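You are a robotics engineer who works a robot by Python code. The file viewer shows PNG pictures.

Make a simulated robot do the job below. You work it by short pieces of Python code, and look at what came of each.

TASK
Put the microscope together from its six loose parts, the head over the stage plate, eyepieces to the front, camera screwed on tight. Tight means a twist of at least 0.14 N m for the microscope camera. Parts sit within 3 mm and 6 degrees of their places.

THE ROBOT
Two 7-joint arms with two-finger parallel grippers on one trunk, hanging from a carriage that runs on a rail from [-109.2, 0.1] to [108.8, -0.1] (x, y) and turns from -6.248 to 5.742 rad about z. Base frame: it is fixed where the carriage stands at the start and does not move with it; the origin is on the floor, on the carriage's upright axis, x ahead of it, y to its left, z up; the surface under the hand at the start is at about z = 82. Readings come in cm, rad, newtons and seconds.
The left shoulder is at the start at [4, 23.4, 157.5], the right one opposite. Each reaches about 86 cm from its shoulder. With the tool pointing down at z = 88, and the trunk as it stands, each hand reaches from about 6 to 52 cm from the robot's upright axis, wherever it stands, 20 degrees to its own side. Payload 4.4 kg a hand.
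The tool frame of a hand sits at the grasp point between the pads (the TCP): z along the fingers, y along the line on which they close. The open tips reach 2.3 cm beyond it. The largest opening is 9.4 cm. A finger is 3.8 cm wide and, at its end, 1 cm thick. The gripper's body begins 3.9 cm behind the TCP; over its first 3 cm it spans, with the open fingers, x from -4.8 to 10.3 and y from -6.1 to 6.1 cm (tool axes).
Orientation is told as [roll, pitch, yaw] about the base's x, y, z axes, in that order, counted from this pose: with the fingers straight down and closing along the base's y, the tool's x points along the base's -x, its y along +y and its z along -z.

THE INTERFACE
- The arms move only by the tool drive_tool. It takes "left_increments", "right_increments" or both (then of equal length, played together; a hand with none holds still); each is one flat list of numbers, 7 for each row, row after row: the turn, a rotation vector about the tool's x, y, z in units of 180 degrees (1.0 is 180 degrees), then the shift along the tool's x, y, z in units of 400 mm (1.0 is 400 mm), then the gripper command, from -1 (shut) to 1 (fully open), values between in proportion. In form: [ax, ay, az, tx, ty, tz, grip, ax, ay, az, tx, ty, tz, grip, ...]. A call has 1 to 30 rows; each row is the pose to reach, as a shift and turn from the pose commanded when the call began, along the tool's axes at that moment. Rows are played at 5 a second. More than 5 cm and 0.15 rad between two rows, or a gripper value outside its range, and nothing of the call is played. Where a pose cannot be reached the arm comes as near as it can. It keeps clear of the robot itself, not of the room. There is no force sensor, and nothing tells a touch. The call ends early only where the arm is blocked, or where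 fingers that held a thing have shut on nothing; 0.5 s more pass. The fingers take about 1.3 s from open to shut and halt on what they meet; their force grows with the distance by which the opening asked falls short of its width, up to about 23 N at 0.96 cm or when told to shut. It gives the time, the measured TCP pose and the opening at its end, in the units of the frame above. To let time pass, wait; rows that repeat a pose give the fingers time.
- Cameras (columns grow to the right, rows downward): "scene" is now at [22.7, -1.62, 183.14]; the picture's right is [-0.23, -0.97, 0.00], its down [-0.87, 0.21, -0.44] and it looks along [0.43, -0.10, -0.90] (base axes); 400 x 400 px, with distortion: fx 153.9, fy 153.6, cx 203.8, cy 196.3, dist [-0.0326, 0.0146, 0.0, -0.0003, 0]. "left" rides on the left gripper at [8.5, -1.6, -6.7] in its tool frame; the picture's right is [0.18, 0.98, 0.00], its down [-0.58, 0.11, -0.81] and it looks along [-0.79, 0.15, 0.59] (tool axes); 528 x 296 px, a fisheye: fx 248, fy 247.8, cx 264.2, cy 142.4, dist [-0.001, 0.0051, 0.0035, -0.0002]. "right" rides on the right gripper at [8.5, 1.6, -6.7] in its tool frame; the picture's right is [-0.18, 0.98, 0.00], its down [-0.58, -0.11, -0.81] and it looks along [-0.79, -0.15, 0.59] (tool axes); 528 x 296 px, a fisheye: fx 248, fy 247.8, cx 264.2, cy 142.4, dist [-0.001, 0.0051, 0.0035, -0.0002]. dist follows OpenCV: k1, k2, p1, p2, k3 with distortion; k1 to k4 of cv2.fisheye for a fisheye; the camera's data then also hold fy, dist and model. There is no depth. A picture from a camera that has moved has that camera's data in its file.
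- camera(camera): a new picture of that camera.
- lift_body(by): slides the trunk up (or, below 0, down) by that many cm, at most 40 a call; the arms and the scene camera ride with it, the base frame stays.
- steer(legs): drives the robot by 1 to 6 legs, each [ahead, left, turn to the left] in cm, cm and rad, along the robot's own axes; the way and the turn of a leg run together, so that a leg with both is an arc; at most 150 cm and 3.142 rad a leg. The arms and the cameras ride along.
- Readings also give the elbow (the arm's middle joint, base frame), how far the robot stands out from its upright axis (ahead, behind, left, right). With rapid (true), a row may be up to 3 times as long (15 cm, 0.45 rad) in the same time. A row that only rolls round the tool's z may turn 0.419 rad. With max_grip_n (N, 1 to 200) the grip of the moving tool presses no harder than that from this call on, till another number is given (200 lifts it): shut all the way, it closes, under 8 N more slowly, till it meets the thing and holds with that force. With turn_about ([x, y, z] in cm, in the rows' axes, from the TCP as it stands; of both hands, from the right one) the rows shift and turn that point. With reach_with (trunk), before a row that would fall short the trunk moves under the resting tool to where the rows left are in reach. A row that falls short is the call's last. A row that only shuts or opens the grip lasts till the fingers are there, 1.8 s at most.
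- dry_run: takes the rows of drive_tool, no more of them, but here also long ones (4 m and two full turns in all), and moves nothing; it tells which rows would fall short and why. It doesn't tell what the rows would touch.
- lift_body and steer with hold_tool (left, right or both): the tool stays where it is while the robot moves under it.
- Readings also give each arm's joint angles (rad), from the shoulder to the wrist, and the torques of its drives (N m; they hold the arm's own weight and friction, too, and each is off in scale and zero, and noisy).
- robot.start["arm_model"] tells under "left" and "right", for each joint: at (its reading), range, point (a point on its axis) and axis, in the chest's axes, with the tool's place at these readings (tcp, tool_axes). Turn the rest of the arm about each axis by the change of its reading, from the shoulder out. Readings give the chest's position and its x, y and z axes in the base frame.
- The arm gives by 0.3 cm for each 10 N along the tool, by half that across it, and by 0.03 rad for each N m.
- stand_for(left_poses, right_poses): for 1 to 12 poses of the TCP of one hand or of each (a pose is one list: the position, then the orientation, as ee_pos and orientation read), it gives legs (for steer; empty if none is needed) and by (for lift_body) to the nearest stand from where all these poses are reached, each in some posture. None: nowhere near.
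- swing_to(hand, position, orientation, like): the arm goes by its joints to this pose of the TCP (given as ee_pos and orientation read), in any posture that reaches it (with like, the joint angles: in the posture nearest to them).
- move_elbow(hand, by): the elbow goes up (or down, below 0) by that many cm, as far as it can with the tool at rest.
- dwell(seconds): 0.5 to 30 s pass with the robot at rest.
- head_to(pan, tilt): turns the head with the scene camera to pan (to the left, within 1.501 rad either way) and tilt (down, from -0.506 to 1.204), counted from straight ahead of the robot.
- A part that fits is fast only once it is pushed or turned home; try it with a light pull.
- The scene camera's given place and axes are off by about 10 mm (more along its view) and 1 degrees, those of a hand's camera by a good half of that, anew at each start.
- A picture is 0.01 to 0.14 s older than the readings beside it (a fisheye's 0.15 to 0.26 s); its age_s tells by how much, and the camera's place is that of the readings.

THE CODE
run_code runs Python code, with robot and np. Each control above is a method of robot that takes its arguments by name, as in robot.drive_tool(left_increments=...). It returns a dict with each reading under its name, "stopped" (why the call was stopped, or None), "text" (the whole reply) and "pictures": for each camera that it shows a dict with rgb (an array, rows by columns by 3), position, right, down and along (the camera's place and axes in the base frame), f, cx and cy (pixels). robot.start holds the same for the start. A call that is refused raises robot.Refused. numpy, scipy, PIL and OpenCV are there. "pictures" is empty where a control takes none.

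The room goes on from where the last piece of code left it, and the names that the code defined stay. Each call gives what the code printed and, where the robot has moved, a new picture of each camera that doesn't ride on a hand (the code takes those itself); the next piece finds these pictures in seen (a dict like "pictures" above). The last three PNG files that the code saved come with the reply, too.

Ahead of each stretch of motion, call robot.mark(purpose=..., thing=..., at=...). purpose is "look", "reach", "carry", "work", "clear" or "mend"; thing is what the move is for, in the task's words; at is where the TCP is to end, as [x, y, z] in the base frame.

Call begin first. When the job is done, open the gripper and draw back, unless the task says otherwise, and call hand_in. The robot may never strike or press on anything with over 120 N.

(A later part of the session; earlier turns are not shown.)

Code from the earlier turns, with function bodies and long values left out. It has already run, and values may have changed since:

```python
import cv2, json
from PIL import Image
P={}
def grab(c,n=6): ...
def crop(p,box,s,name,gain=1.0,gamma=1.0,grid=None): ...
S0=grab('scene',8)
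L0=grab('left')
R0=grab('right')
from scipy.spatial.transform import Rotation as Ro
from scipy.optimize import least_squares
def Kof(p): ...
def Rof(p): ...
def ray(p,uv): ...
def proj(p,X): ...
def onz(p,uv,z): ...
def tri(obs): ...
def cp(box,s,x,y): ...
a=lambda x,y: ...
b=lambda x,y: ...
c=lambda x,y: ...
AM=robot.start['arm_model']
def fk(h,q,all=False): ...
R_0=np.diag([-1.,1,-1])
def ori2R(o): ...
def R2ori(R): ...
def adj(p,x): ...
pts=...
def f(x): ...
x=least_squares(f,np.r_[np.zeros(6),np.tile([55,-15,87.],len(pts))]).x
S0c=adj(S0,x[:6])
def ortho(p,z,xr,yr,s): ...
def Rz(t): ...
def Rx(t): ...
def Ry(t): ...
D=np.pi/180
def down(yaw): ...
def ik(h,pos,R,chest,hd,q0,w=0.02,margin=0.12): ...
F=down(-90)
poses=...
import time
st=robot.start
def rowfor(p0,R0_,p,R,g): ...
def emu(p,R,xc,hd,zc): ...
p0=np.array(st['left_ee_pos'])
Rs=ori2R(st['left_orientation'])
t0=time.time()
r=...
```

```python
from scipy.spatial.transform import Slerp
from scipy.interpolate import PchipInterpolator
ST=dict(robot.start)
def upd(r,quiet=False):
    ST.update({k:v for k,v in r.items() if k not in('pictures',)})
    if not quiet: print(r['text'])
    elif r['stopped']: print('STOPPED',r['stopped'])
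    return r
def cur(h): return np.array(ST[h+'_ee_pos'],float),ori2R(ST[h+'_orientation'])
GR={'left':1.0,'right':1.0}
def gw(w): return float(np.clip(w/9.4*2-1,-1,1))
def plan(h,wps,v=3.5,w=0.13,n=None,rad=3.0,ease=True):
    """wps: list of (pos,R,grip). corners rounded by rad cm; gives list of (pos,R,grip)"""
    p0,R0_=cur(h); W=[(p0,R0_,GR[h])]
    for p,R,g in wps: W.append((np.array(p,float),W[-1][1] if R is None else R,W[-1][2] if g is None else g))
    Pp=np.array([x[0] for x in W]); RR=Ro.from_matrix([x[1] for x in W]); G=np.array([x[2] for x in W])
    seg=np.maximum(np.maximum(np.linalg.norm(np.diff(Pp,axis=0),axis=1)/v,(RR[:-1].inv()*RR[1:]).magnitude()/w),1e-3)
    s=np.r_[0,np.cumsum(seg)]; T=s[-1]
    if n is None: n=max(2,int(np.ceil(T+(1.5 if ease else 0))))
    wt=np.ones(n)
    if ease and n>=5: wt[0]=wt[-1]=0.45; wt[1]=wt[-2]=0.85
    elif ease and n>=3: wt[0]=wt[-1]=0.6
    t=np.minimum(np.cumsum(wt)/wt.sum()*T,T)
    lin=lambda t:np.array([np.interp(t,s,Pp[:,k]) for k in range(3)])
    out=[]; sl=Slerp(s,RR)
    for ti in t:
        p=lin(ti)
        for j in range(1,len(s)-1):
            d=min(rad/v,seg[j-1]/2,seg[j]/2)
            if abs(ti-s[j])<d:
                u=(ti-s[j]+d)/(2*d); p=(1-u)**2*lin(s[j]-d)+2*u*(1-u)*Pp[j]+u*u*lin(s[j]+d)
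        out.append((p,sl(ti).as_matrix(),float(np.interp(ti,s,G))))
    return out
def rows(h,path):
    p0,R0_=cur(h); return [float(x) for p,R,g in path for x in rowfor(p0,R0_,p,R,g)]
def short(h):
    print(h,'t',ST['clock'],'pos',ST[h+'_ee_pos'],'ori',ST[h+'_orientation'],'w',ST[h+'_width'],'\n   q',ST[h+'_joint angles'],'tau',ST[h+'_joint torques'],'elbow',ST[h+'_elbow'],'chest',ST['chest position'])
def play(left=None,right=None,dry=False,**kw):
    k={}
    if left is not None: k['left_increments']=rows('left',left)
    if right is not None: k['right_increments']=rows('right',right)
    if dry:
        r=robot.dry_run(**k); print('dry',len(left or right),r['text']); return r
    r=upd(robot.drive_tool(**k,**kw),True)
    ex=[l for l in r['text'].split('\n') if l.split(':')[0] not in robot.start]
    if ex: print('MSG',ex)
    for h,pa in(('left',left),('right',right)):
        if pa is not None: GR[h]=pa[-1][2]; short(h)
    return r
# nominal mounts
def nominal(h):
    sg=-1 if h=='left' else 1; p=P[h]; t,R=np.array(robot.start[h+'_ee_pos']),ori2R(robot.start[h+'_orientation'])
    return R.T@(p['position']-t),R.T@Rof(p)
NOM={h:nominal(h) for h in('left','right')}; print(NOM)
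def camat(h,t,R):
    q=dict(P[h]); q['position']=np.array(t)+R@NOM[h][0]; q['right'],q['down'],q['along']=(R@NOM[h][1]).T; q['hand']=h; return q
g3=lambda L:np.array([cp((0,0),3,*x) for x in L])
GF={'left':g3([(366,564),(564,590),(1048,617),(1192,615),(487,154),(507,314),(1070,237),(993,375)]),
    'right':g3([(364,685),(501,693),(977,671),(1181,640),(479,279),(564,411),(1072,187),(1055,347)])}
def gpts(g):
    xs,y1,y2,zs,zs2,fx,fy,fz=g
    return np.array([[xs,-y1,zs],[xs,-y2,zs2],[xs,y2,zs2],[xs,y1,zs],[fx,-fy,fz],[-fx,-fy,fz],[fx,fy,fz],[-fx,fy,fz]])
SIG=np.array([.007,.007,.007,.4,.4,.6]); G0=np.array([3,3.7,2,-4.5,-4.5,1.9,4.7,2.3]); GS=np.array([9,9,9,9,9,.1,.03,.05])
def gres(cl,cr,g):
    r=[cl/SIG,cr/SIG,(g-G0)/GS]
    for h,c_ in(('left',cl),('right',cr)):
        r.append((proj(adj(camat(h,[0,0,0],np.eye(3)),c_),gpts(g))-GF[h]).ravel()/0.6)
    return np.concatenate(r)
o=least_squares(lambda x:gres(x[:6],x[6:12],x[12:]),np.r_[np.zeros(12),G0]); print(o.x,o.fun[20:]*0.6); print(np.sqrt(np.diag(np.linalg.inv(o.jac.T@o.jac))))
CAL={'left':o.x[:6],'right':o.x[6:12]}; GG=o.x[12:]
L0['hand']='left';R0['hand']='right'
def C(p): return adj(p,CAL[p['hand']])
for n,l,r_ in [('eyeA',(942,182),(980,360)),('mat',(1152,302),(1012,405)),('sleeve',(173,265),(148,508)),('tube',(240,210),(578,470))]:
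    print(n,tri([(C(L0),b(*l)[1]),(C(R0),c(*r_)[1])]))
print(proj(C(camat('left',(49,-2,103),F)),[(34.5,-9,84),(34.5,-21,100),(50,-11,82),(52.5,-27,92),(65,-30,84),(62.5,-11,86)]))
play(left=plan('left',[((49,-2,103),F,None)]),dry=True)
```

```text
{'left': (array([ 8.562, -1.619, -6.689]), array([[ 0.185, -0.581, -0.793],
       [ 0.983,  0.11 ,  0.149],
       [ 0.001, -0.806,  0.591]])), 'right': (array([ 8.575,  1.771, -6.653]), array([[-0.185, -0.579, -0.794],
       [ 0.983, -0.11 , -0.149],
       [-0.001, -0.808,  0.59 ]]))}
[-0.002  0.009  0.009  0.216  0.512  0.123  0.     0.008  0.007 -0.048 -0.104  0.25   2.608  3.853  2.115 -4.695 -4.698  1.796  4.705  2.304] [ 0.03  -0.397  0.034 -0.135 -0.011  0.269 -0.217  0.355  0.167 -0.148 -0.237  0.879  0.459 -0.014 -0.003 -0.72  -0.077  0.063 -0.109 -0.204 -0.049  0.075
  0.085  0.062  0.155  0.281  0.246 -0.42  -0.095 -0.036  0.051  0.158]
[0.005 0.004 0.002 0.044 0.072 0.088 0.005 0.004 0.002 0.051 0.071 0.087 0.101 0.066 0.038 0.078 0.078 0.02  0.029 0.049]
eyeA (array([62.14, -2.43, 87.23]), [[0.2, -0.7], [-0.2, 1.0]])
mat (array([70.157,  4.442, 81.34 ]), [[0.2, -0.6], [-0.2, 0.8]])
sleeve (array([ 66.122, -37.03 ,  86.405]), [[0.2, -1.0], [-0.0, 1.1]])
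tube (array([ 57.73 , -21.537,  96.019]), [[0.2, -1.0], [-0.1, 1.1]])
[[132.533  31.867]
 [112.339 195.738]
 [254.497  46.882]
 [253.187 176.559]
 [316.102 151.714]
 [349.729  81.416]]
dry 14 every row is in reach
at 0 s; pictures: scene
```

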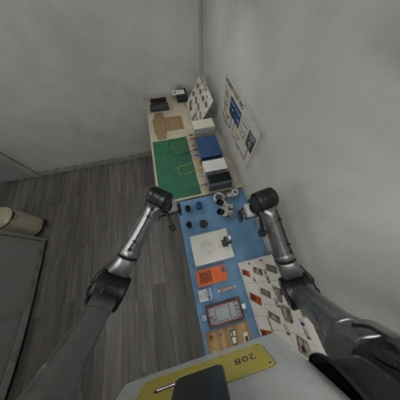

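```python
CMD={'left':(np.array([50.29,6.58,114.08]),down(0)),'right':(np.array([39.82,-29.43,116.49]),down(0))}
def meas(h): return np.array(ST[h+'_ee_pos'],float),ori2R(ST[h+'_orientation'])
def cur(h): return CMD[h][0].copy(),CMD[h][1].copy()
def fkw(h):
    T,A=fk(h,ST[h+'_joint angles']); Cx=np.array(ST['chest axes']).T
    return Cx@T+np.array(ST['chest position']),Cx@A
def short(h):
    p,R=meas(h); pc,Rc=CMD[h]
    print(h,'t',ST['clock'],'pos',p,'ori(deg)',np.array(ST[h+'_orientation'])/D,'w',ST[h+'_width'],'| meas-cmd',p-pc,Ro.from_matrix(R@Rc.T).as_rotvec()/D,'\n   q',ST[h+'_joint angles'],'tau',ST[h+'_joint torques'],'elbow',ST[h+'_elbow'],'chest',ST['chest position'])
def play(left=None,right=None,dry=False,**kw):
    k={}
    if left is not None: k['left_increments']=rows('left',left)
    if right is not None: k['right_increments']=rows('right',right)
    if dry:
        r=robot.dry_run(**k); print('dry',len(left or right),r['text']); return 'every row is in reach' in r['text']
    r=upd(robot.drive_tool(**k,**kw),True)
    ex=[l for l in r['text'].split('\n') if l.split(':')[0] not in robot.start]
    if ex: print('MSG',ex)
    for h,pa in(('left',left),('right',right)):
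        if pa is not None:
            GR[h]=pa[-1][2]; CMD[h]=(np.array(pa[-1][0]),pa[-1][1]); short(h)
            if r['stopped']: CMD[h]=meas(h)
    return r
PIC={'L0':L0,'R0':R0}
for k,h in(('L0','left'),('R0','right')): PIC[k]['tcp']=meas(h); PIC[k]['cmd']=cur(h); PIC[k]['w']=9.4
def snap(h,name,n=5):
    p=grab(h,n); p['hand']=h; p['tcp']=meas(h); p['cmd']=cur(h); p['fk']=fkw(h); p['w']=ST[h+'_width']; p['st']=dict(ST); PIC[name]=p; return p
def full(p,name): crop(p,(0,0,528,230),3,name,gain=1.3,gamma=0.8,grid=20)
robot.mark(purpose='reach',thing='stage plate',at=[49,-2,103])
r=play(left=plan('left',[((49,-2,103),F,None)]))
print(r['text'],r['pictures'].keys())
L1=snap('left','L1'); full(L1,'a.png')
```

```text
MSG ["left joints allow a turn about the tool's z of: [2.618, -2.967]"]
left t 3.3 pos [ 49.06  -2.05 103.12] ori(deg) [ -0.057   0.115 -90.012] w 9.42 | meas-cmd [ 0.06 -0.05  0.12] [ 0.115  0.057 -0.012] 
   q [0.67, 0.017, -1.155, 1.005, 0.627, -1.354, -0.672] tau [17.8, -4.2, 4.78, 1.96, 0.17, 0.07, 0.35] elbow [28.11, 21.11, 128.69] chest [-0.02, 0.05, 157.35]
clock: 3.3
left_ee_pos: [49.06, -2.05, 103.12]
left_orientation: [-0.001, 0.002, -1.571]
left_width: 9.42
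left_joint angles: [0.67, 0.017, -1.155, 1.005, 0.627, -1.354, -0.672]
left_joint torques: [17.8, -4.2, 4.78, 1.96, 0.17, 0.07, 0.35]
left_elbow: [28.11, 21.11, 128.69]
right_ee_pos: [39.87, -29.47, 116.51]
right_orientation: [0.0, 0.002, -0.001]
right_width: 9.38
right_joint angles: [0.059, 0.264, -0.037, 1.974, 0.295, -2.009, 0.148]
right_joint torques: [9.76, 3.31, 1.8, 6.18, -0.09, -0.04, 0.03]
right_elbow: [8.95, -33.14, 121.57]
left joints allow a turn about the tool's z of: [2.618, -2.967]
trunk travel left (down, up): [-71.2, 5.8]
robot x, y, heading: [0.04, -0.19, -0.001]
stands out: [55.2, 9.4, 30.2, 39.4]
chest position: [-0.02, 0.05, 157.35]
chest axes: [[1.0, 0.0, 0.0], [0.0, 1.0, 0.0001], [0.0, -0.0001, 1.0]]
head pan, tilt: [-0.237, 1.112] dict_keys([])
at 3 s; pictures: scene, a.png
```

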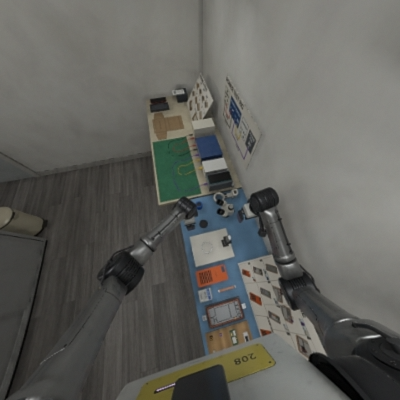

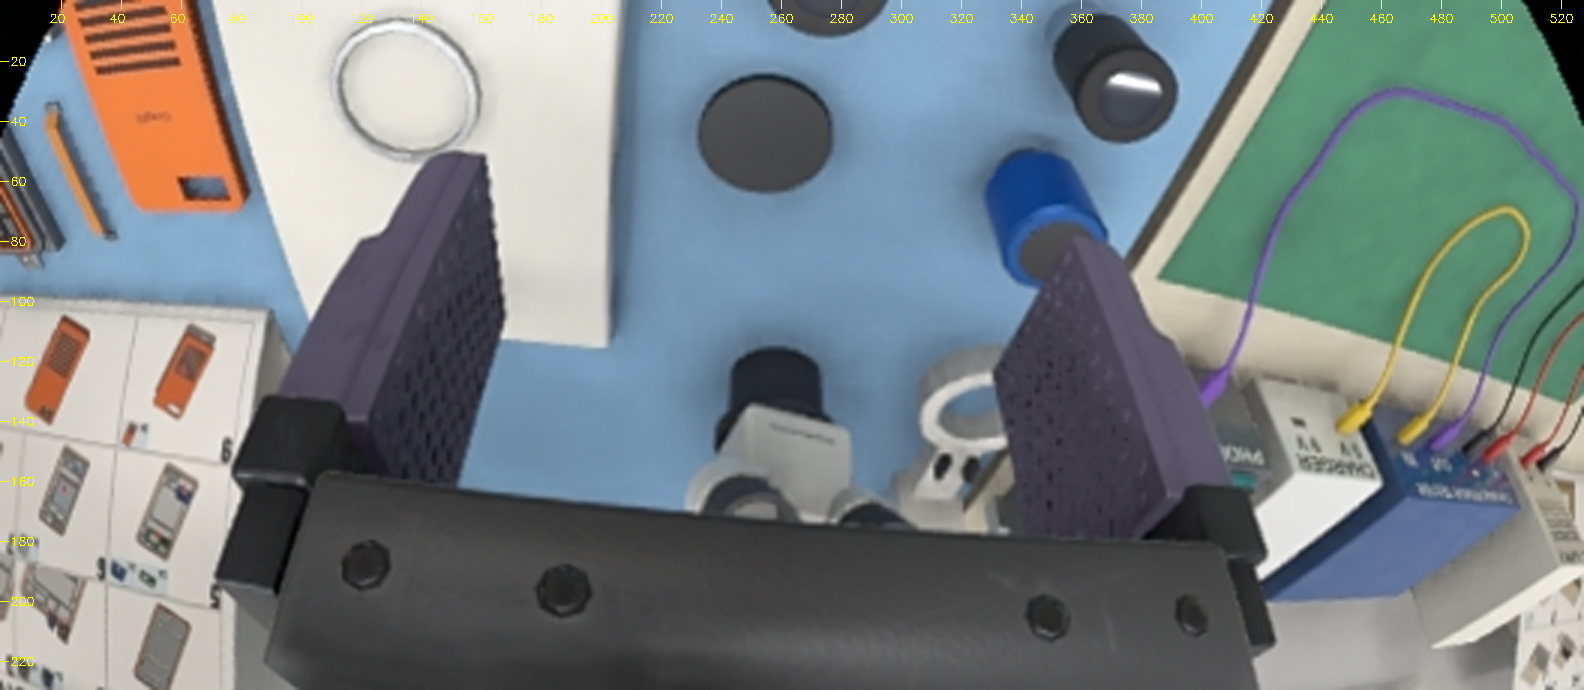

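```python
robot.mark(purpose='reach',thing='stage plate',at=[49,-2,103])
r=upd(robot.steer(legs=[[33.8,21.55,-1.134]],hold_tool='both'))
print(r['stopped'])
for h in CMD: short(h); print(fkw(h)[0])
L2=snap('left','L2'); R2=snap('right','R2'); S2=grab('scene')
print(L1['position'],L2['position'],R0['position'],R2['position'])
full(L2,'a.png'); full(R2,'b.png'); crop(S2,(0,0,400,400),3,'c.png',gain=1.3,grid=20)
```

```text
clock: 12.0
left_ee_pos: [48.55, -2.25, 103.0]
left_orientation: [0.0, 0.002, -1.567]
left_width: 9.42
left_joint angles: [-0.126, 0.62, -1.061, 2.082, 0.171, -1.475, 0.412]
left_joint torques: [4.32, 5.83, 2.76, 3.5, 0.22, 0.09, 0.24]
left_elbow: [61.07, 27.63, 125.57]
right_ee_pos: [39.11, -29.57, 116.41]
right_orientation: [0.001, 0.002, -0.006]
right_width: 9.38
right_joint angles: [0.061, 0.337, -0.7, 2.197, 0.332, -2.0, 0.023]
right_joint torques: [7.19, -0.24, 1.79, 6.21, -0.12, -0.03, -0.01]
right_elbow: [8.59, -29.24, 121.47]
trunk travel left (down, up): [-71.2, 5.8]
robot x, y, heading: [28.19, 0.12, -0.841]
stands out: [35.2, 9.4, 50.6, 41.7]
chest position: [27.95, -0.1, 157.48]
chest axes: [[0.6661, -0.7459, -0.0018], [0.7459, 0.6661, -0.0019], [0.0026, 0.0, 1.0]]
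head pan, tilt: [-0.237, 1.112]
stopped in leg 1: the robot was blocked; the commanded pose is now the measured one
stopped in leg 1: the robot was blocked; the commanded pose is now the measured one
left t 12.0 pos [ 48.55  -2.25 103.  ] ori(deg) [  0.      0.115 -89.782] w 9.42 | meas-cmd [-0.45 -0.25  0.  ] [0.115 0.    0.218] 
   q [-0.126, 0.62, -1.061, 2.082, 0.171, -1.475, 0.412] tau [4.32, 5.83, 2.76, 3.5, 0.22, 0.09, 0.24] elbow [61.07, 27.63, 125.57] chest [27.95, -0.1, 157.48]
[ 48.604  -2.228 102.989]
right t 12.0 pos [ 39.11 -29.57 116.41] ori(deg) [ 0.057  0.115 -0.344] w 9.38 | meas-cmd [-0.71 -0.14 -0.08] [ 0.058  0.114 -0.344] 
   q [0.061, 0.337, -0.7, 2.197, 0.332, -2.0, 0.023] tau [7.19, -0.24, 1.79, 6.21, -0.12, -0.03, -0.01] elbow [8.59, -29.24, 121.47] chest [27.95, -0.1, 157.48]
[ 39.102 -29.571 116.358]
[ 47.55   6.54 109.83] [ 46.94   6.36 109.81] [ 31.31 -27.71 123.19] [ 30.56 -27.83 123.06]
at 12 s; pictures: scene, a.png, b.png, c.png
```

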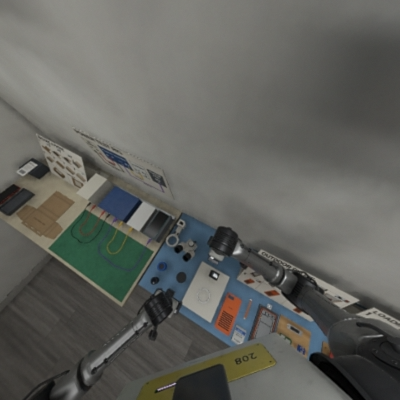

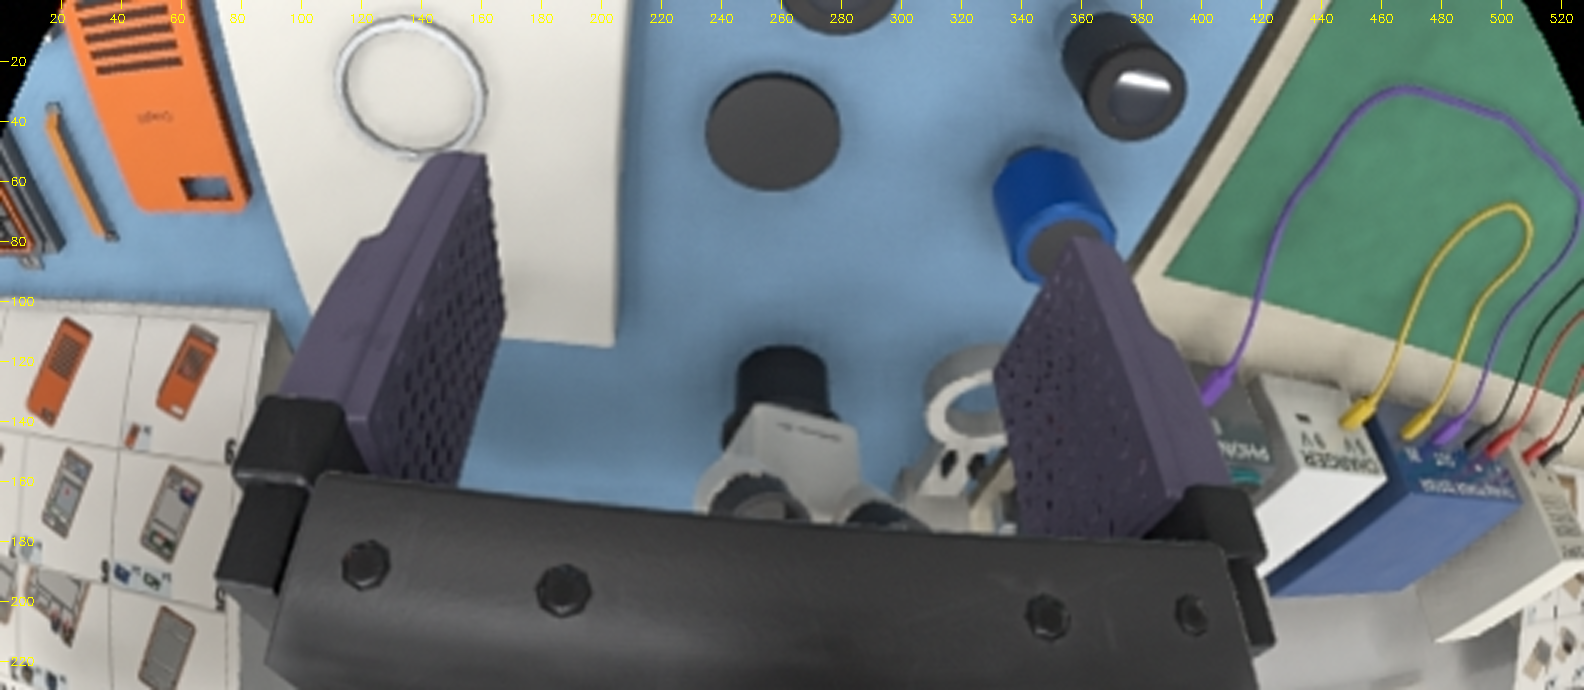

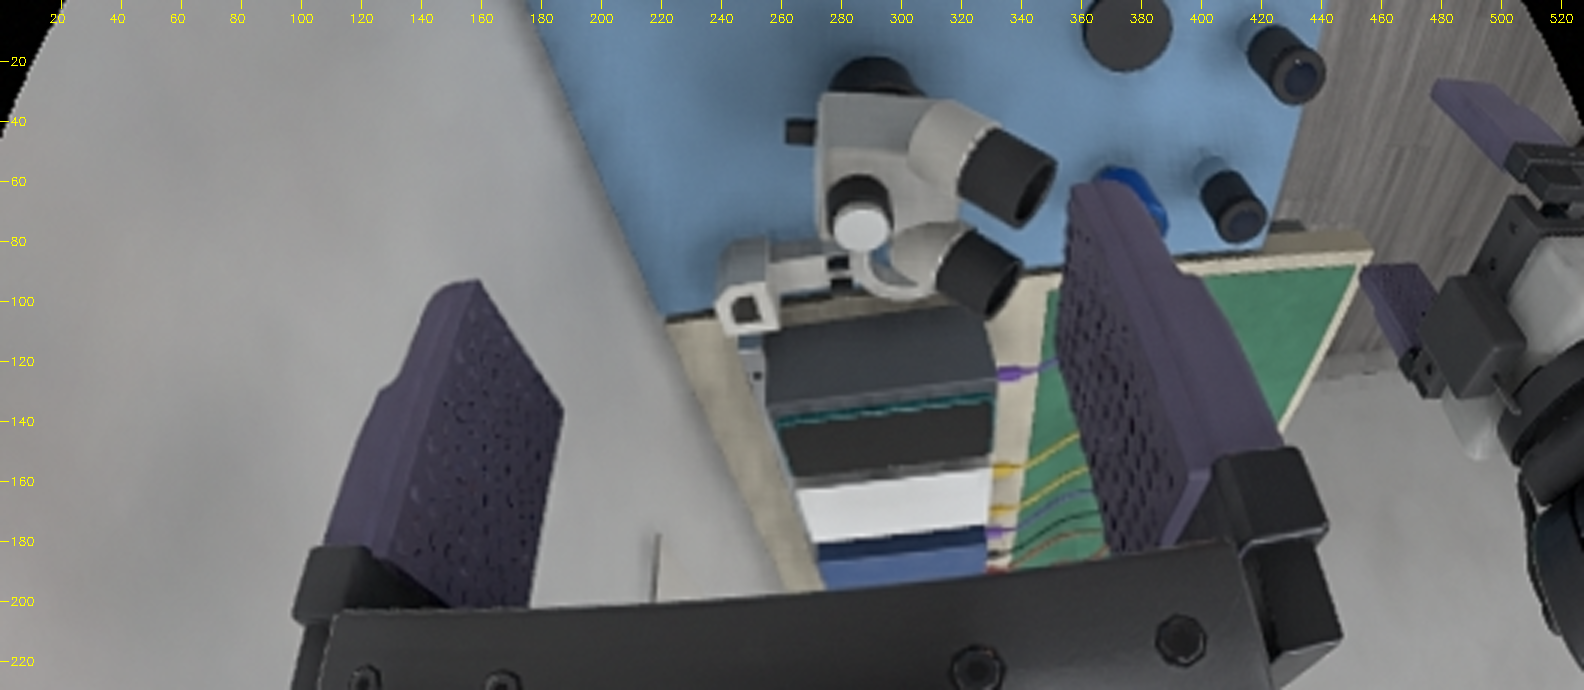

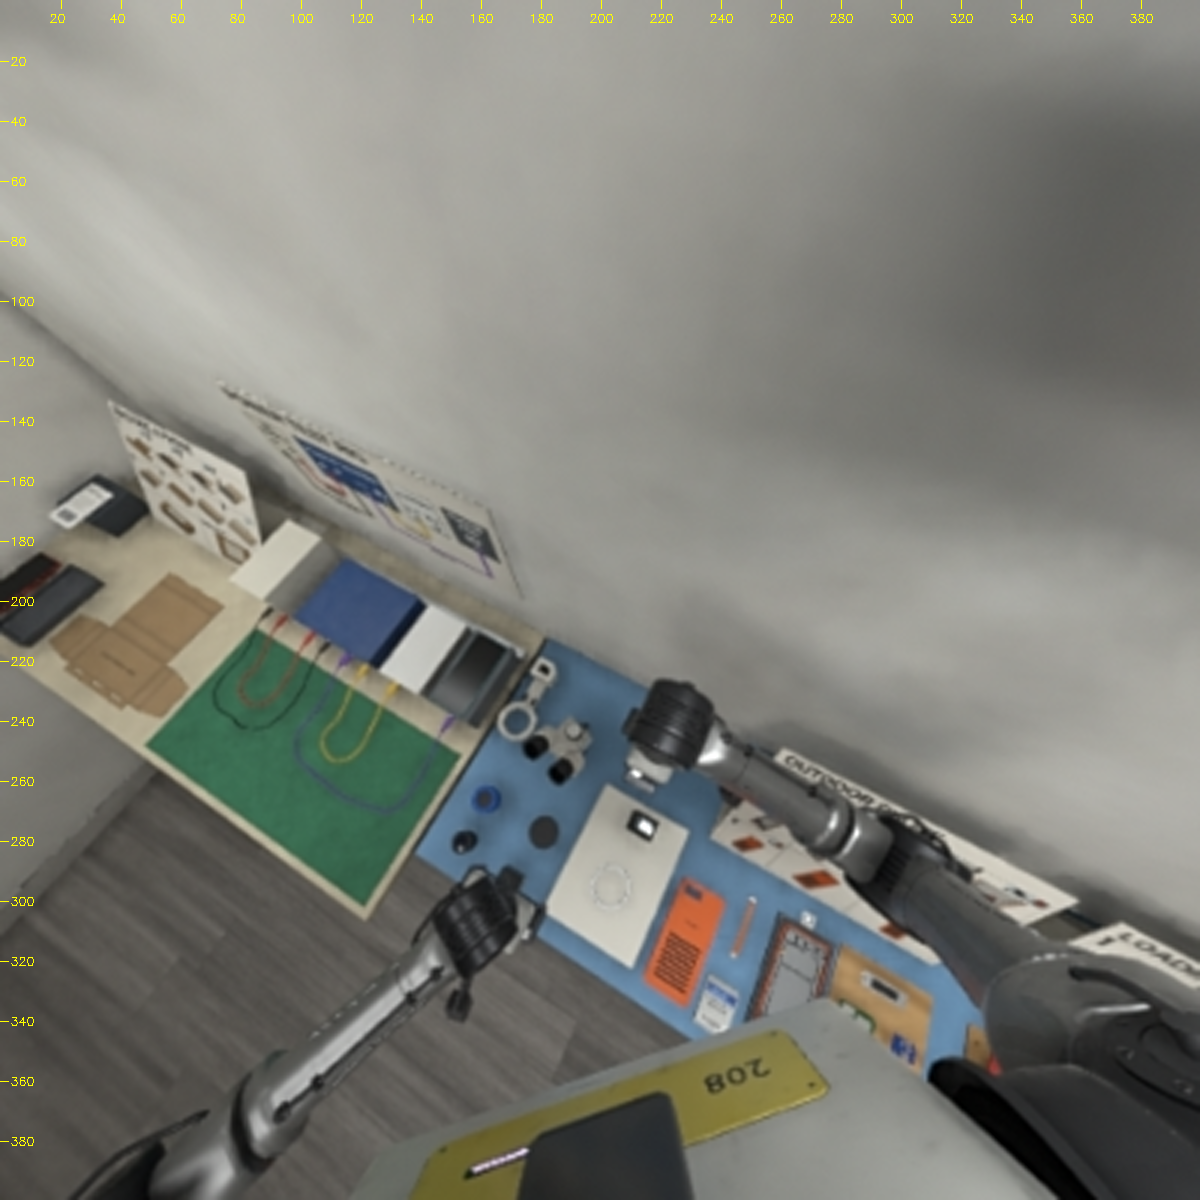

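```python
for h in CMD: 
    CMD[h]=((meas(h)[0]+fkw(h)[0])/2,meas(h)[1])
SC=x[:6].copy(); S2c=adj(S2,SC); print(S2['position'])
d=ray(S2c,cp((0,0),3,780,750)); o_=S2c['position']; print('board top corner',o_+d*(21.5-o_[0])/d[0])
print('board foot',onz(S2c,cp((0,0),3,711,836),82), onz(C(L1),cp((0,0),3,270,310),82))
print('post top',tri([(S0c,a(713,692)[1]),(S2c,cp((0,0),3,646,827))]))
for dz in (115,120,125): print(dz,onz(S2c,cp((0,0),3,780,750),dz),onz(S2c,cp((0,0),3,1078,902),dz))
r=robot.camera(camera='left'); print(r.keys(), r['pictures']['left']['position'])
crop(S2,(190,210,400,350),6,'a.png',gain=1.4,grid=20)
crop(S2,(140,205,240,330),10,'b.png',gain=1.4,grid=10)
```

```text
[ 41.89 -18.08 183.12]
board top corner [ 21.5   -38.692 109.548]
board foot [ 20.622 -24.782  82.   ] [ 21.751 -24.75   82.   ]
post top (array([ 34.303, -20.155, 102.671]), [[-0.1, -0.0], [0.1, -0.0]])
115 [ 23.006 -37.203 115.   ] [-16.203 -37.204 115.   ]
120 [ 24.387 -35.838 120.   ] [-11.88  -35.839 120.   ]
125 [ 25.768 -34.473 125.   ] [ -7.557 -34.474 125.   ]
dict_keys(['stopped', 'text', 'taken', 'pictures']) [ 46.94   6.36 109.81]
at 12 s; pictures: a.png, b.png
```

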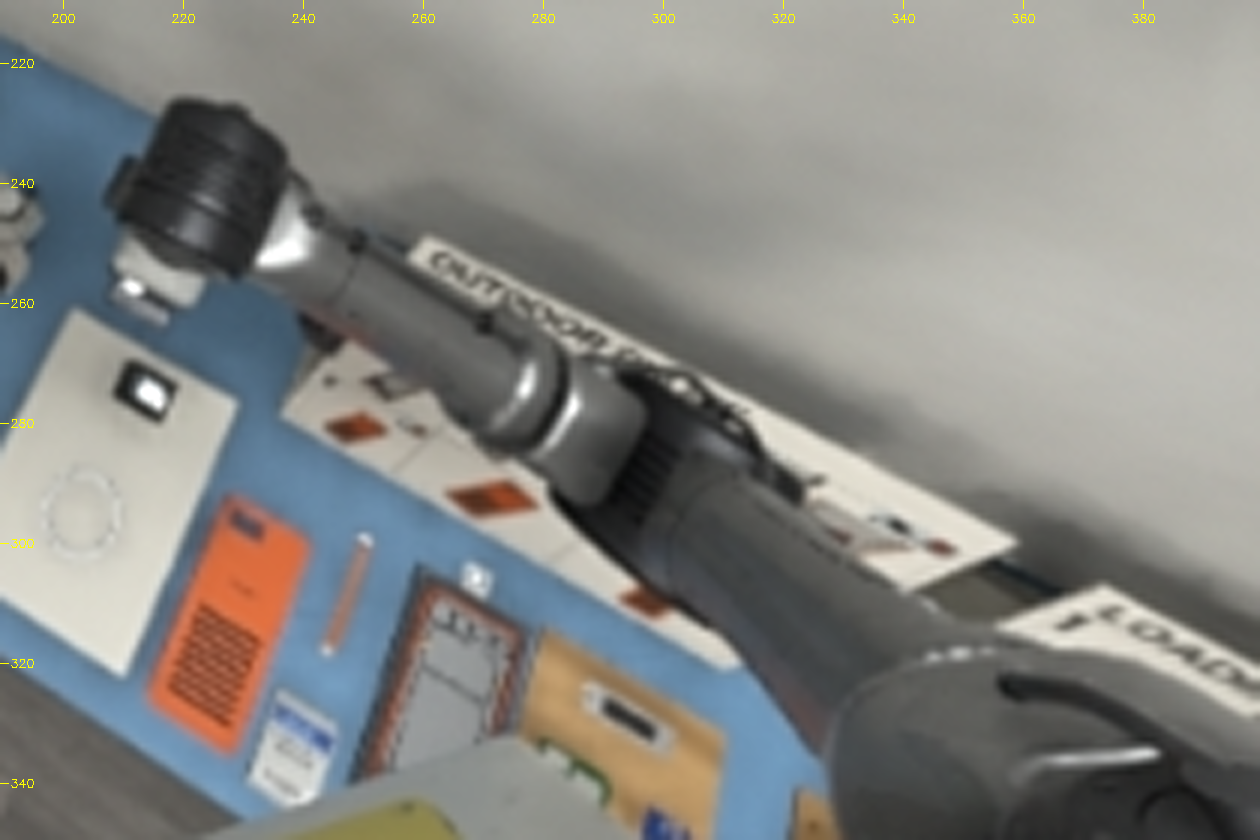

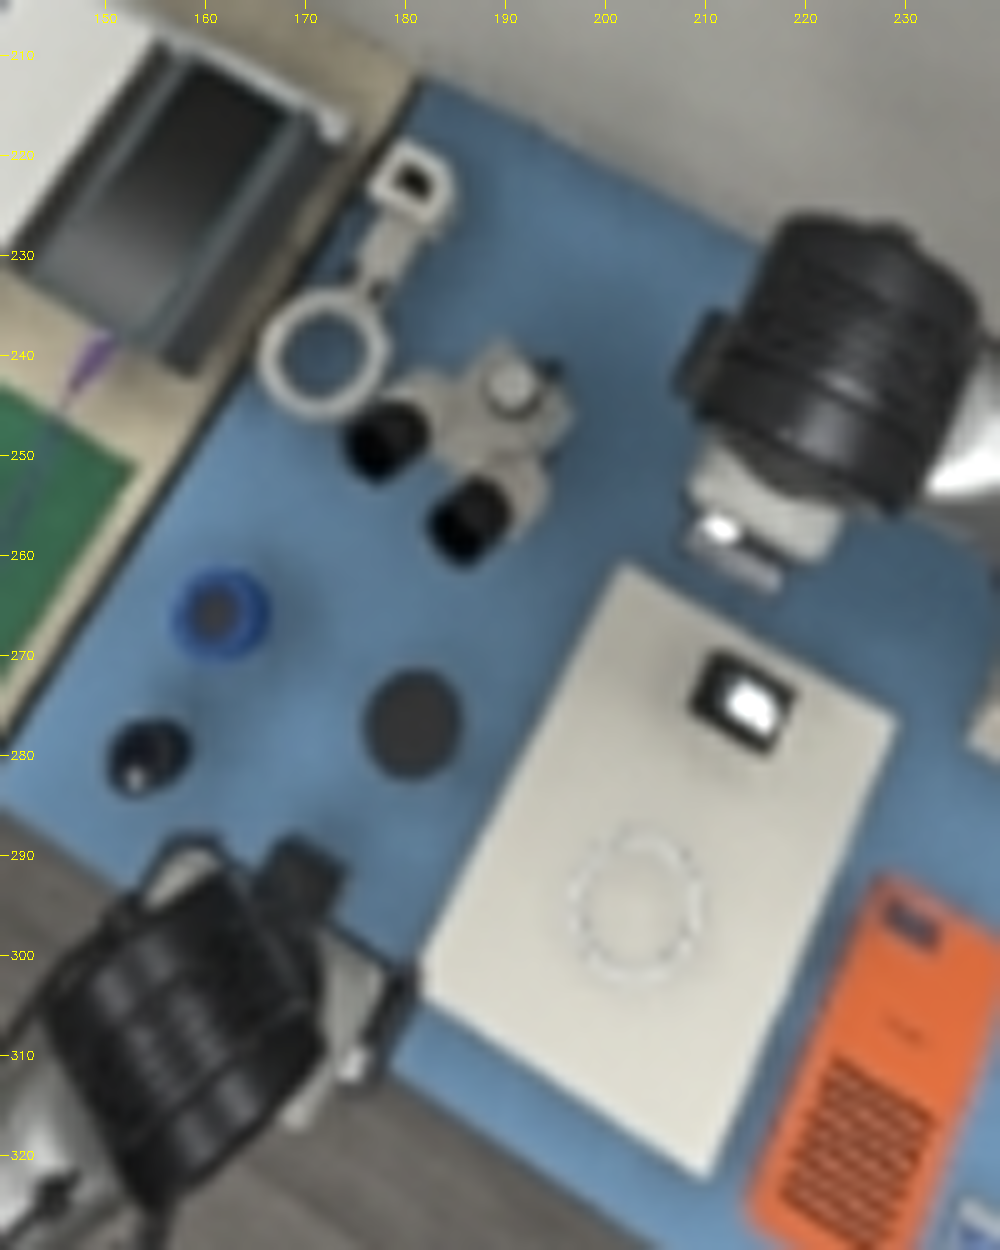

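```python
def bestmargin(h,p,R,ch,hd,q0):
    best=None; q=np.array(q0)
    for m in [0.0,0.1,0.2,0.3,0.4,0.5,0.6]:
        qq,e,el=ik(h,p,R,ch,hd,q,margin=m)
        if e>0.005: break
        best=(m,qq,el); q=qq
    return best
qL=ST['left_joint angles']; qR=ST['right_joint angles']
for xc,hd,zc in [(28,-48,157.4),(28,-48,148),(28,-48,162),(38,-65,157.4),(38,-65,153),(42,-75,157.4),(42,-75,154),(44,-85,157.4),(44,-85,154)]:
    print(xc,hd,zc,{n:(lambda b_:b_ and b_[0])(bestmargin('left',p,R,np.array([xc,0,zc]),hd*D,qL)) for n,(p,R) in poses.items()})
    for tp in [((14,-12,109),Ry(-22*D)@down(0))]:
        print('   right',bestmargin('right',*tp,np.array([xc,0,zc]),hd*D,qR))
for t,ti,yw in [((14,-12,109),22,0),((14,-14,110),20,8)]:
    print(proj(C(camat('right',t,Rz(yw*D)@Ry(-ti*D)@down(0))),[(34.5,-9,84),(34.5,-21,102),(34.5,-21,108),(34.5,-9,98),(32,-3,109),(32,1,114),(34.5,-11,113)]))
```

```text
28 -48 157.4 {'plate': 0.6, 'plateP': 0.5, 'br': None, 'brA': 0.5, 'head': 0.5, 'headA': 0.2, 'eyeA': 0.6, 'eyeB': 0.6, 'ins1': 0.1, 'ins2': 0.2, 'cam': 0.2}
   right (0.2, array([-0.943,  0.807, -0.724,  2.304, -0.377, -0.807,  0.344]), array([-19.69 , -20.327, 139.411]))
28 -48 148 {'plate': 0.6, 'plateP': 0.6, 'br': 0.5, 'brA': 0.4, 'head': 0.6, 'headA': 0.1, 'eyeA': 0.6, 'eyeB': 0.6, 'ins1': None, 'ins2': None, 'cam': 0.1}
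   right None
28 -48 162 {'plate': 0.6, 'plateP': 0.4, 'br': None, 'brA': 0.5, 'head': 0.4, 'headA': 0.3, 'eyeA': 0.6, 'eyeB': 0.6, 'ins1': 0.3, 'ins2': 0.3, 'cam': 0.3}
   right (0.3, array([-0.85 ,  0.775, -0.773,  2.154, -0.38 , -0.731,  0.386]), array([-18.283, -20.431, 141.653]))
38 -65 157.4 {'plate': 0.6, 'plateP': 0.4, 'br': 0.5, 'brA': 0.3, 'head': 0.6, 'headA': 0.2, 'eyeA': 0.6, 'eyeB': 0.6, 'ins1': 0.4, 'ins2': 0.4, 'cam': 0.2}
   right (0.2, array([-0.937,  1.13 , -0.664,  2.285, -0.186, -0.594,  0.212]), array([-16.916, -15.871, 144.918]))
38 -65 153 {'plate': 0.6, 'plateP': 0.4, 'br': 0.6, 'brA': 0.2, 'head': 0.6, 'headA': 0.2, 'eyeA': 0.6, 'eyeB': 0.6, 'ins1': 0.3, 'ins2': 0.2, 'cam': 0.1}
   right (0.0, array([-1.151,  1.155, -0.465,  2.421, -0.161, -0.637,  0.162]), array([-17.935, -15.217, 143.763]))
42 -75 157.4 {'plate': 0.6, 'plateP': 0.3, 'br': 0.6, 'brA': 0.3, 'head': 0.6, 'headA': 0.2, 'eyeA': 0.6, 'eyeB': 0.6, 'ins1': 0.5, 'ins2': 0.5, 'cam': 0.2}
   right (0.2, array([-0.952,  1.203, -0.5  ,  2.263,  0.202, -0.527, -0.2  ]), array([-15.554,  -8.673, 146.543]))
42 -75 154 {'plate': 0.6, 'plateP': 0.3, 'br': 0.6, 'brA': 0.2, 'head': 0.6, 'headA': 0.2, 'eyeA': 0.6, 'eyeB': 0.6, 'ins1': 0.5, 'ins2': 0.4, 'cam': 0.1}
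   right (0.1, array([-1.045,  1.305, -0.45 ,  2.367,  0.09 , -0.546, -0.034]), array([-16.289, -11.234, 145.975]))
44 -85 157.4 {'plate': 0.6, 'plateP': 0.3, 'br': 0.6, 'brA': 0.3, 'head': 0.6, 'headA': 0.2, 'eyeA': 0.6, 'eyeB': 0.6, 'ins1': 0.4, 'ins2': 0.5, 'cam': 0.1}
   right (0.2, array([-0.763,  1.233, -0.518,  2.242,  0.574, -0.604, -0.592]), array([-14.352,  -1.47 , 145.51 ]))
44 -85 154 {'plate': 0.6, 'plateP': 0.3, 'br': 0.6, 'brA': 0.2, 'head': 0.6, 'headA': 0.1, 'eyeA': 0.6, 'eyeB': 0.6, 'ins1': 0.3, 'ins2': 0.5, 'cam': 0.1}
   right (0.1, array([-0.889,  1.314, -0.403,  2.344,  0.538, -0.611, -0.501]), array([-15.333,  -2.677, 145.022]))
[[290.239  18.798]
 [218.619 134.948]
 [220.393 178.835]
 [303.365  95.786]
 [365.589 169.019]
 [402.549 206.648]
 [300.984 211.465]]
[[285.317  23.866]
 [210.828 131.627]
 [211.635 175.962]
 [296.799  97.557]
 [357.784 168.521]
 [392.332 204.897]
 [293.658 209.897]]
at 12 s; pictures: none, as the robot has not moved
```

```python
crop(L1,(95,0,300,125),7,'a.png',gain=1.1,gamma=0.8,grid=10)
crop(L1,(220,0,410,185),7,'b.png',gain=1.3,gamma=0.7,grid=10)
crop(R2,(230,0,450,120),7,'c.png',gain=1.5,gamma=0.7,grid=10)
```

```text
at 12 s; pictures: a.png, b.png, c.png
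```

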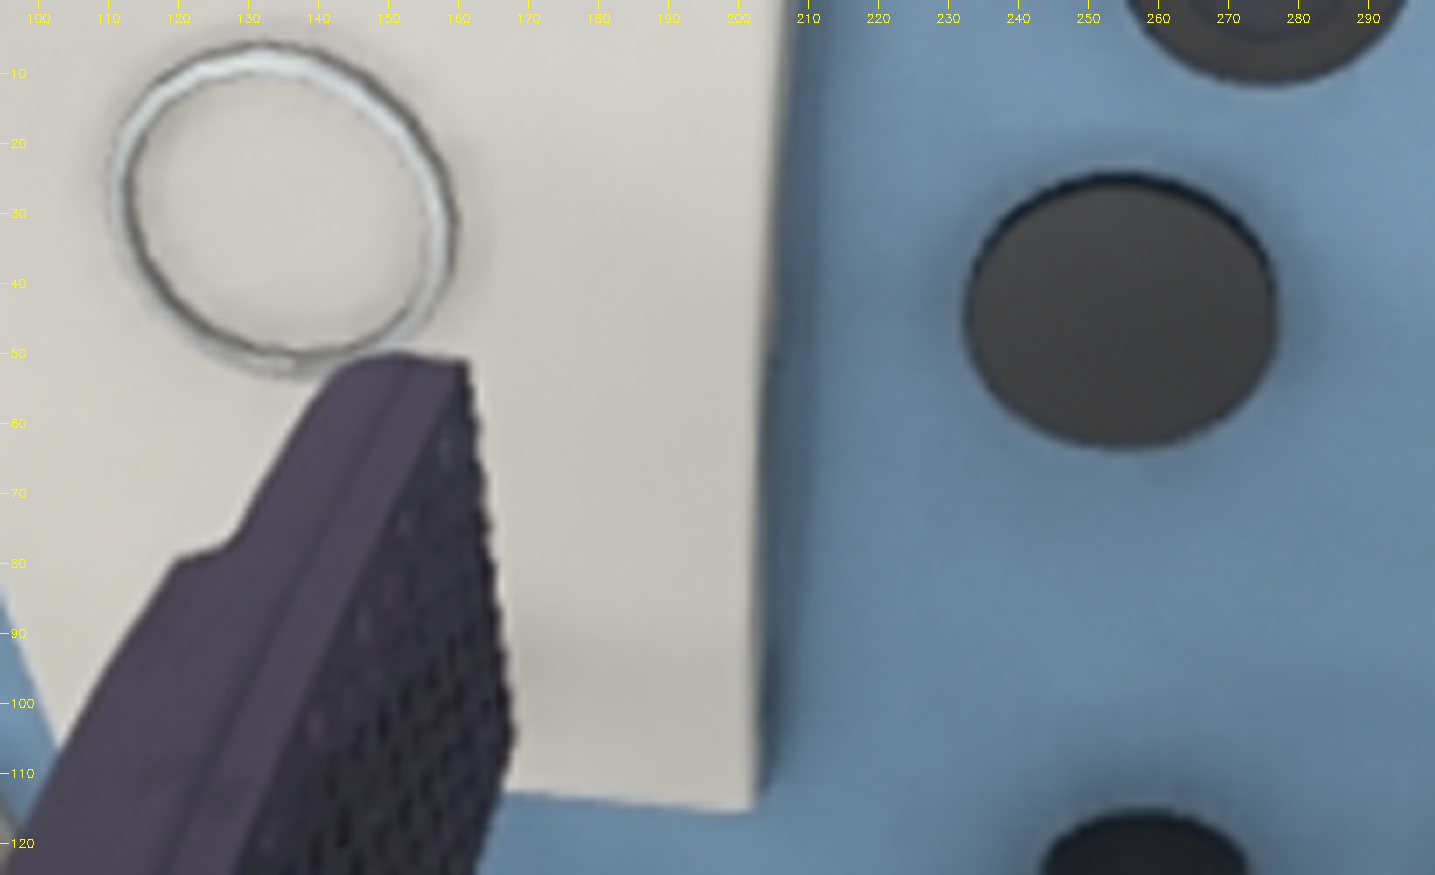

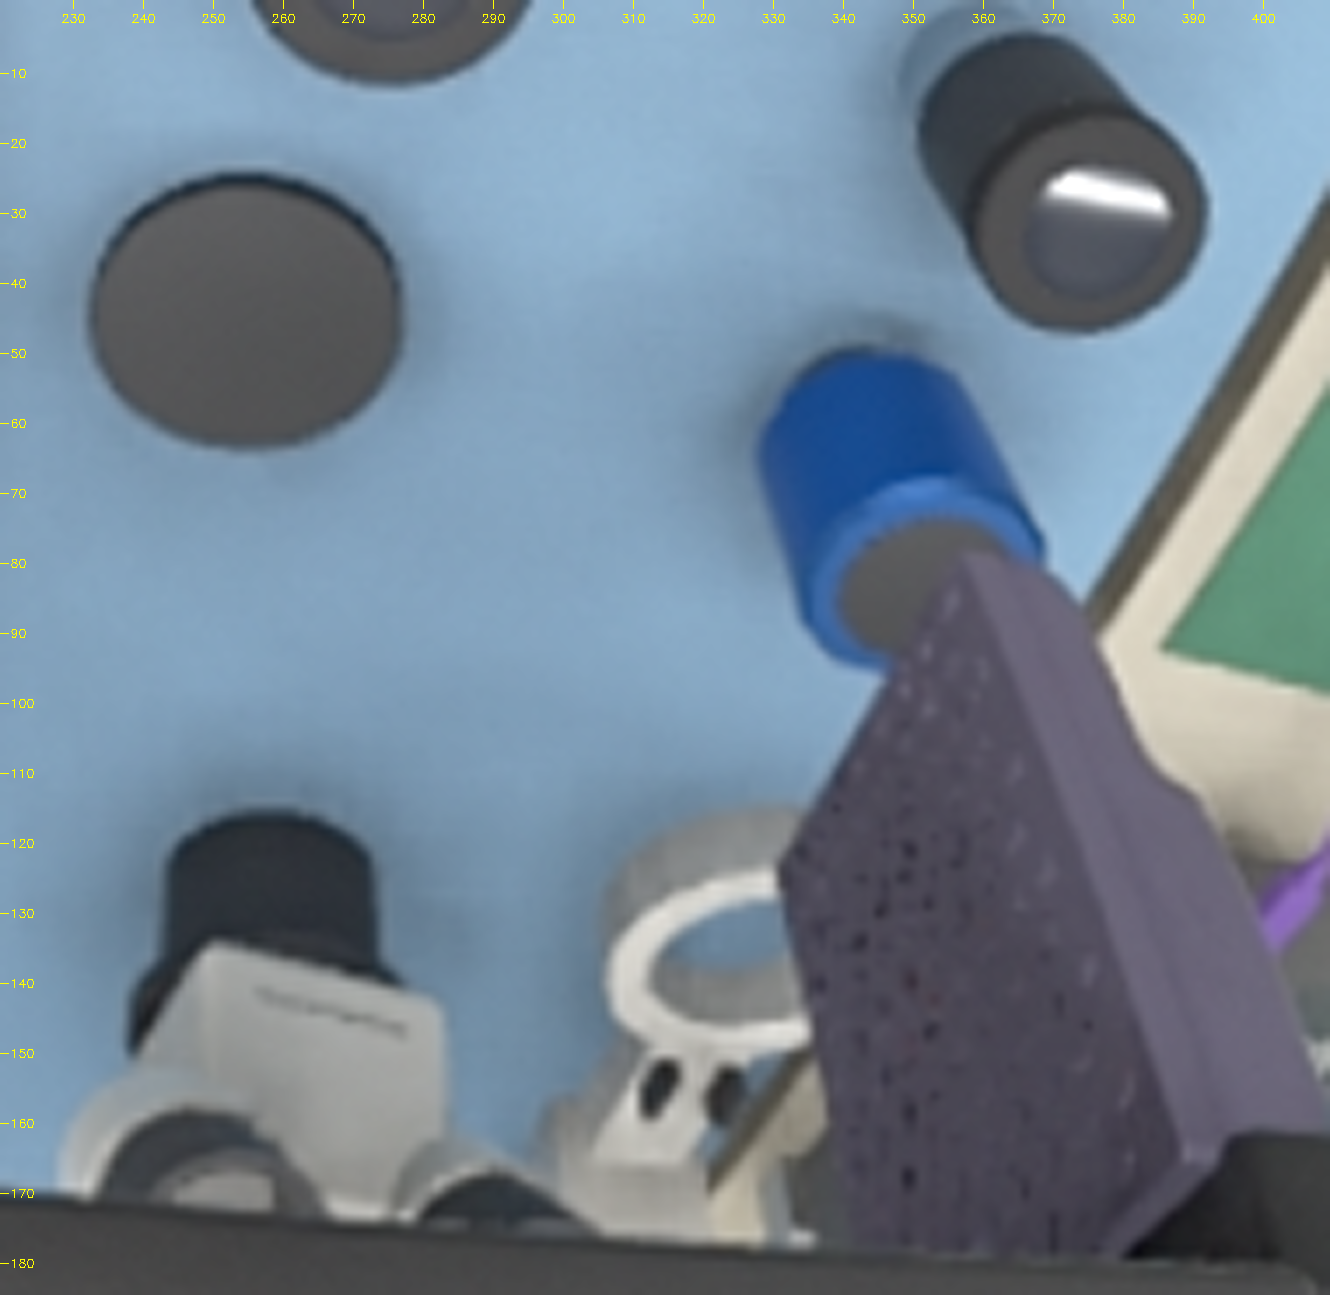

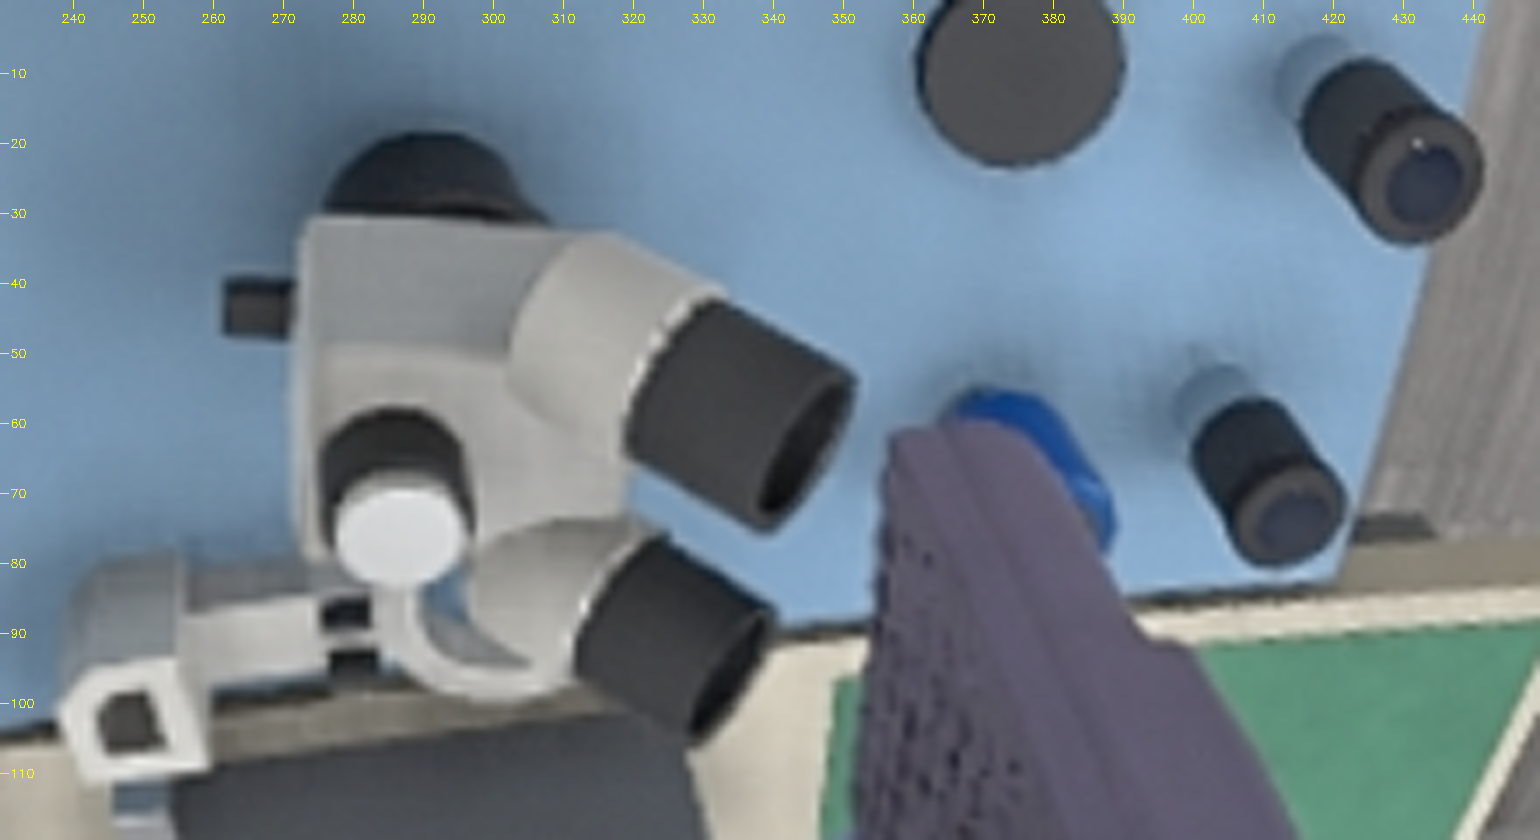

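```python
print(tri([(C(L1),cp((95,0),7,1122,319)),(C(R2),cp((230,0),7,1023,66))]))
def sim(h,path,every=3):
    q=np.array(ST[h+'_joint angles']); ch=np.array(ST['chest position']); hd=ST['robot x, y, heading'][2]
    for i,(p,R,g) in enumerate(path):
        q,e,el=ik(h,p,R,ch,hd,q,margin=0.01)
        if i%every==0 or i==len(path)-1: print(i,p,q,round(e,3),el)
RM=((23,-20,112),Rz(10*D)@Ry(-4*D)@down(0),None)
RP=((7.9,-16.5,106),Rz(20*D)@Ry(-38*D)@down(0),None)
sim('right',plan('right',[RM,RP]),2)
pl=plan('left',[((50,-9.5,92),F,gw(7.6))],n=8); pr=plan('right',[RM],n=8)
play(left=pl,right=pr,dry=True); play(right=plan('right',[RM,RP]),dry=True)
print(proj(C(camat('right',RM[0],RM[1])),[(34.5,-9,84),(34.5,-20.5,103),(34.5,-20.5,84),(50,-11,82),(52,-27,96)]))
```

```text
(array([ 50.085, -10.718,  81.811]), [[-0.7, -0.5], [-0.4, 1.1]])
0 [ 37.831 -28.813 116.037] [ 0.025  0.365 -0.71   2.23   0.32  -1.981  0.022] 0.0 [  6.771 -28.78  121.841]
2 [ 32.59  -25.699 114.61 ] [-0.125  0.478 -0.747  2.335  0.269 -1.87   0.013] 0.0 [  0.391 -27.465 123.235]
4 [ 26.924 -22.332 113.068] [-0.293  0.609 -0.794  2.408  0.183 -1.705  0.01 ] 0.0 [ -6.226 -26.451 126.227]
6 [ 21.106 -19.582 111.24 ] [-0.487  0.783 -0.816  2.424  0.089 -1.389  0.021] 0.0 [-12.862 -26.842 131.608]
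8 [ 14.966 -18.138 108.808] [-0.715  1.002 -0.775  2.322 -0.025 -0.785  0.083] 0.0 [-17.991 -29.443 139.397]
10 [  9.283 -16.82  106.549] [-0.928  1.057 -0.659  2.127 -0.234 -0.252  0.181] 0.0 [-20.182 -28.94  143.469]
11 [  7.9 -16.5 106. ] [-0.982  1.04  -0.608  2.067 -0.28  -0.124  0.189] 0.0 [-20.661 -28.005 143.975]
dry 8 every row is in reach
dry 12 every row is in reach
[[328.943  28.933]
 [256.157 126.999]
 [255.905  27.844]
 [304.609  87.381]
 [222.992 153.574]]
at 12 s; pictures: scene
```

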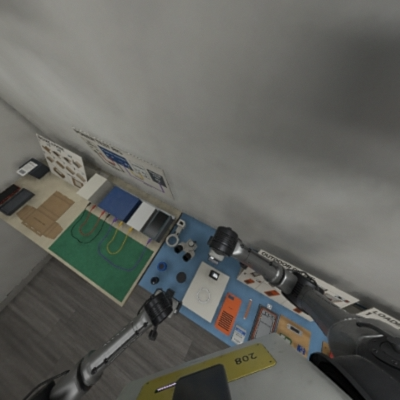

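```python
RM=((22,-20,110.5),Rz(10*D)@Ry(-4*D)@down(0),None)
pl=plan('left',[((50,-9.5,92),F,gw(7.6))],n=8); pr=plan('right',[RM],n=8)
robot.mark(purpose='reach',thing='stage plate',at=[50,-9.5,92])
r=play(left=pl,right=pr); print(r['chest axes'])
L3=snap('left','L3'); R3=snap('right','R3'); full(L3,'a.png'); full(R3,'b.png')
```

```text
STOPPED stopped in row 1 (right hand): the arm was blocked; the commanded pose is now the measured one
MSG ["left joints allow a turn about the tool's z of: [4.538, -2.793]", "right joints allow a turn about the tool's z of: [2.967, -4.363]", 'stopped in row 1 (right hand): the arm was blocked; the commanded pose is now the measured one']
left t 12.6 pos [ 49.33  -2.35 103.11] ori(deg) [  0.229   0.057 -90.928] w 9.42 | meas-cmd [-0.67  7.15 11.11] [ 0.055 -0.23  -0.929] 
   q [-0.124, 0.62, -1.063, 2.082, 0.171, -1.477, 0.407] tau [1.39, 4.92, 1.97, 3.9, 0.29, 0.13, 0.32] elbow [61.92, 27.09, 125.55] chest [28.53, -0.05, 157.53]
right t 12.6 pos [ 39.43 -29.62 116.44] ori(deg) [ 0.286 -0.115 -1.375] w 9.38 | meas-cmd [17.43 -9.62  5.94] [ -0.007   3.902 -11.36 ] 
   q [0.061, 0.335, -0.698, 2.196, 0.33, -2.002, 0.028] tau [7.18, 0.93, 2.07, 6.35, -0.06, -0.13, 0.02] elbow [8.46, -28.73, 122.01] chest [28.53, -0.05, 157.53]
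[[0.6585, -0.7526, -0.0001], [0.7526, 0.6585, 0.0004], [-0.0002, -0.0004, 1.0]]
at 13 s; pictures: scene, a.png, b.png
```

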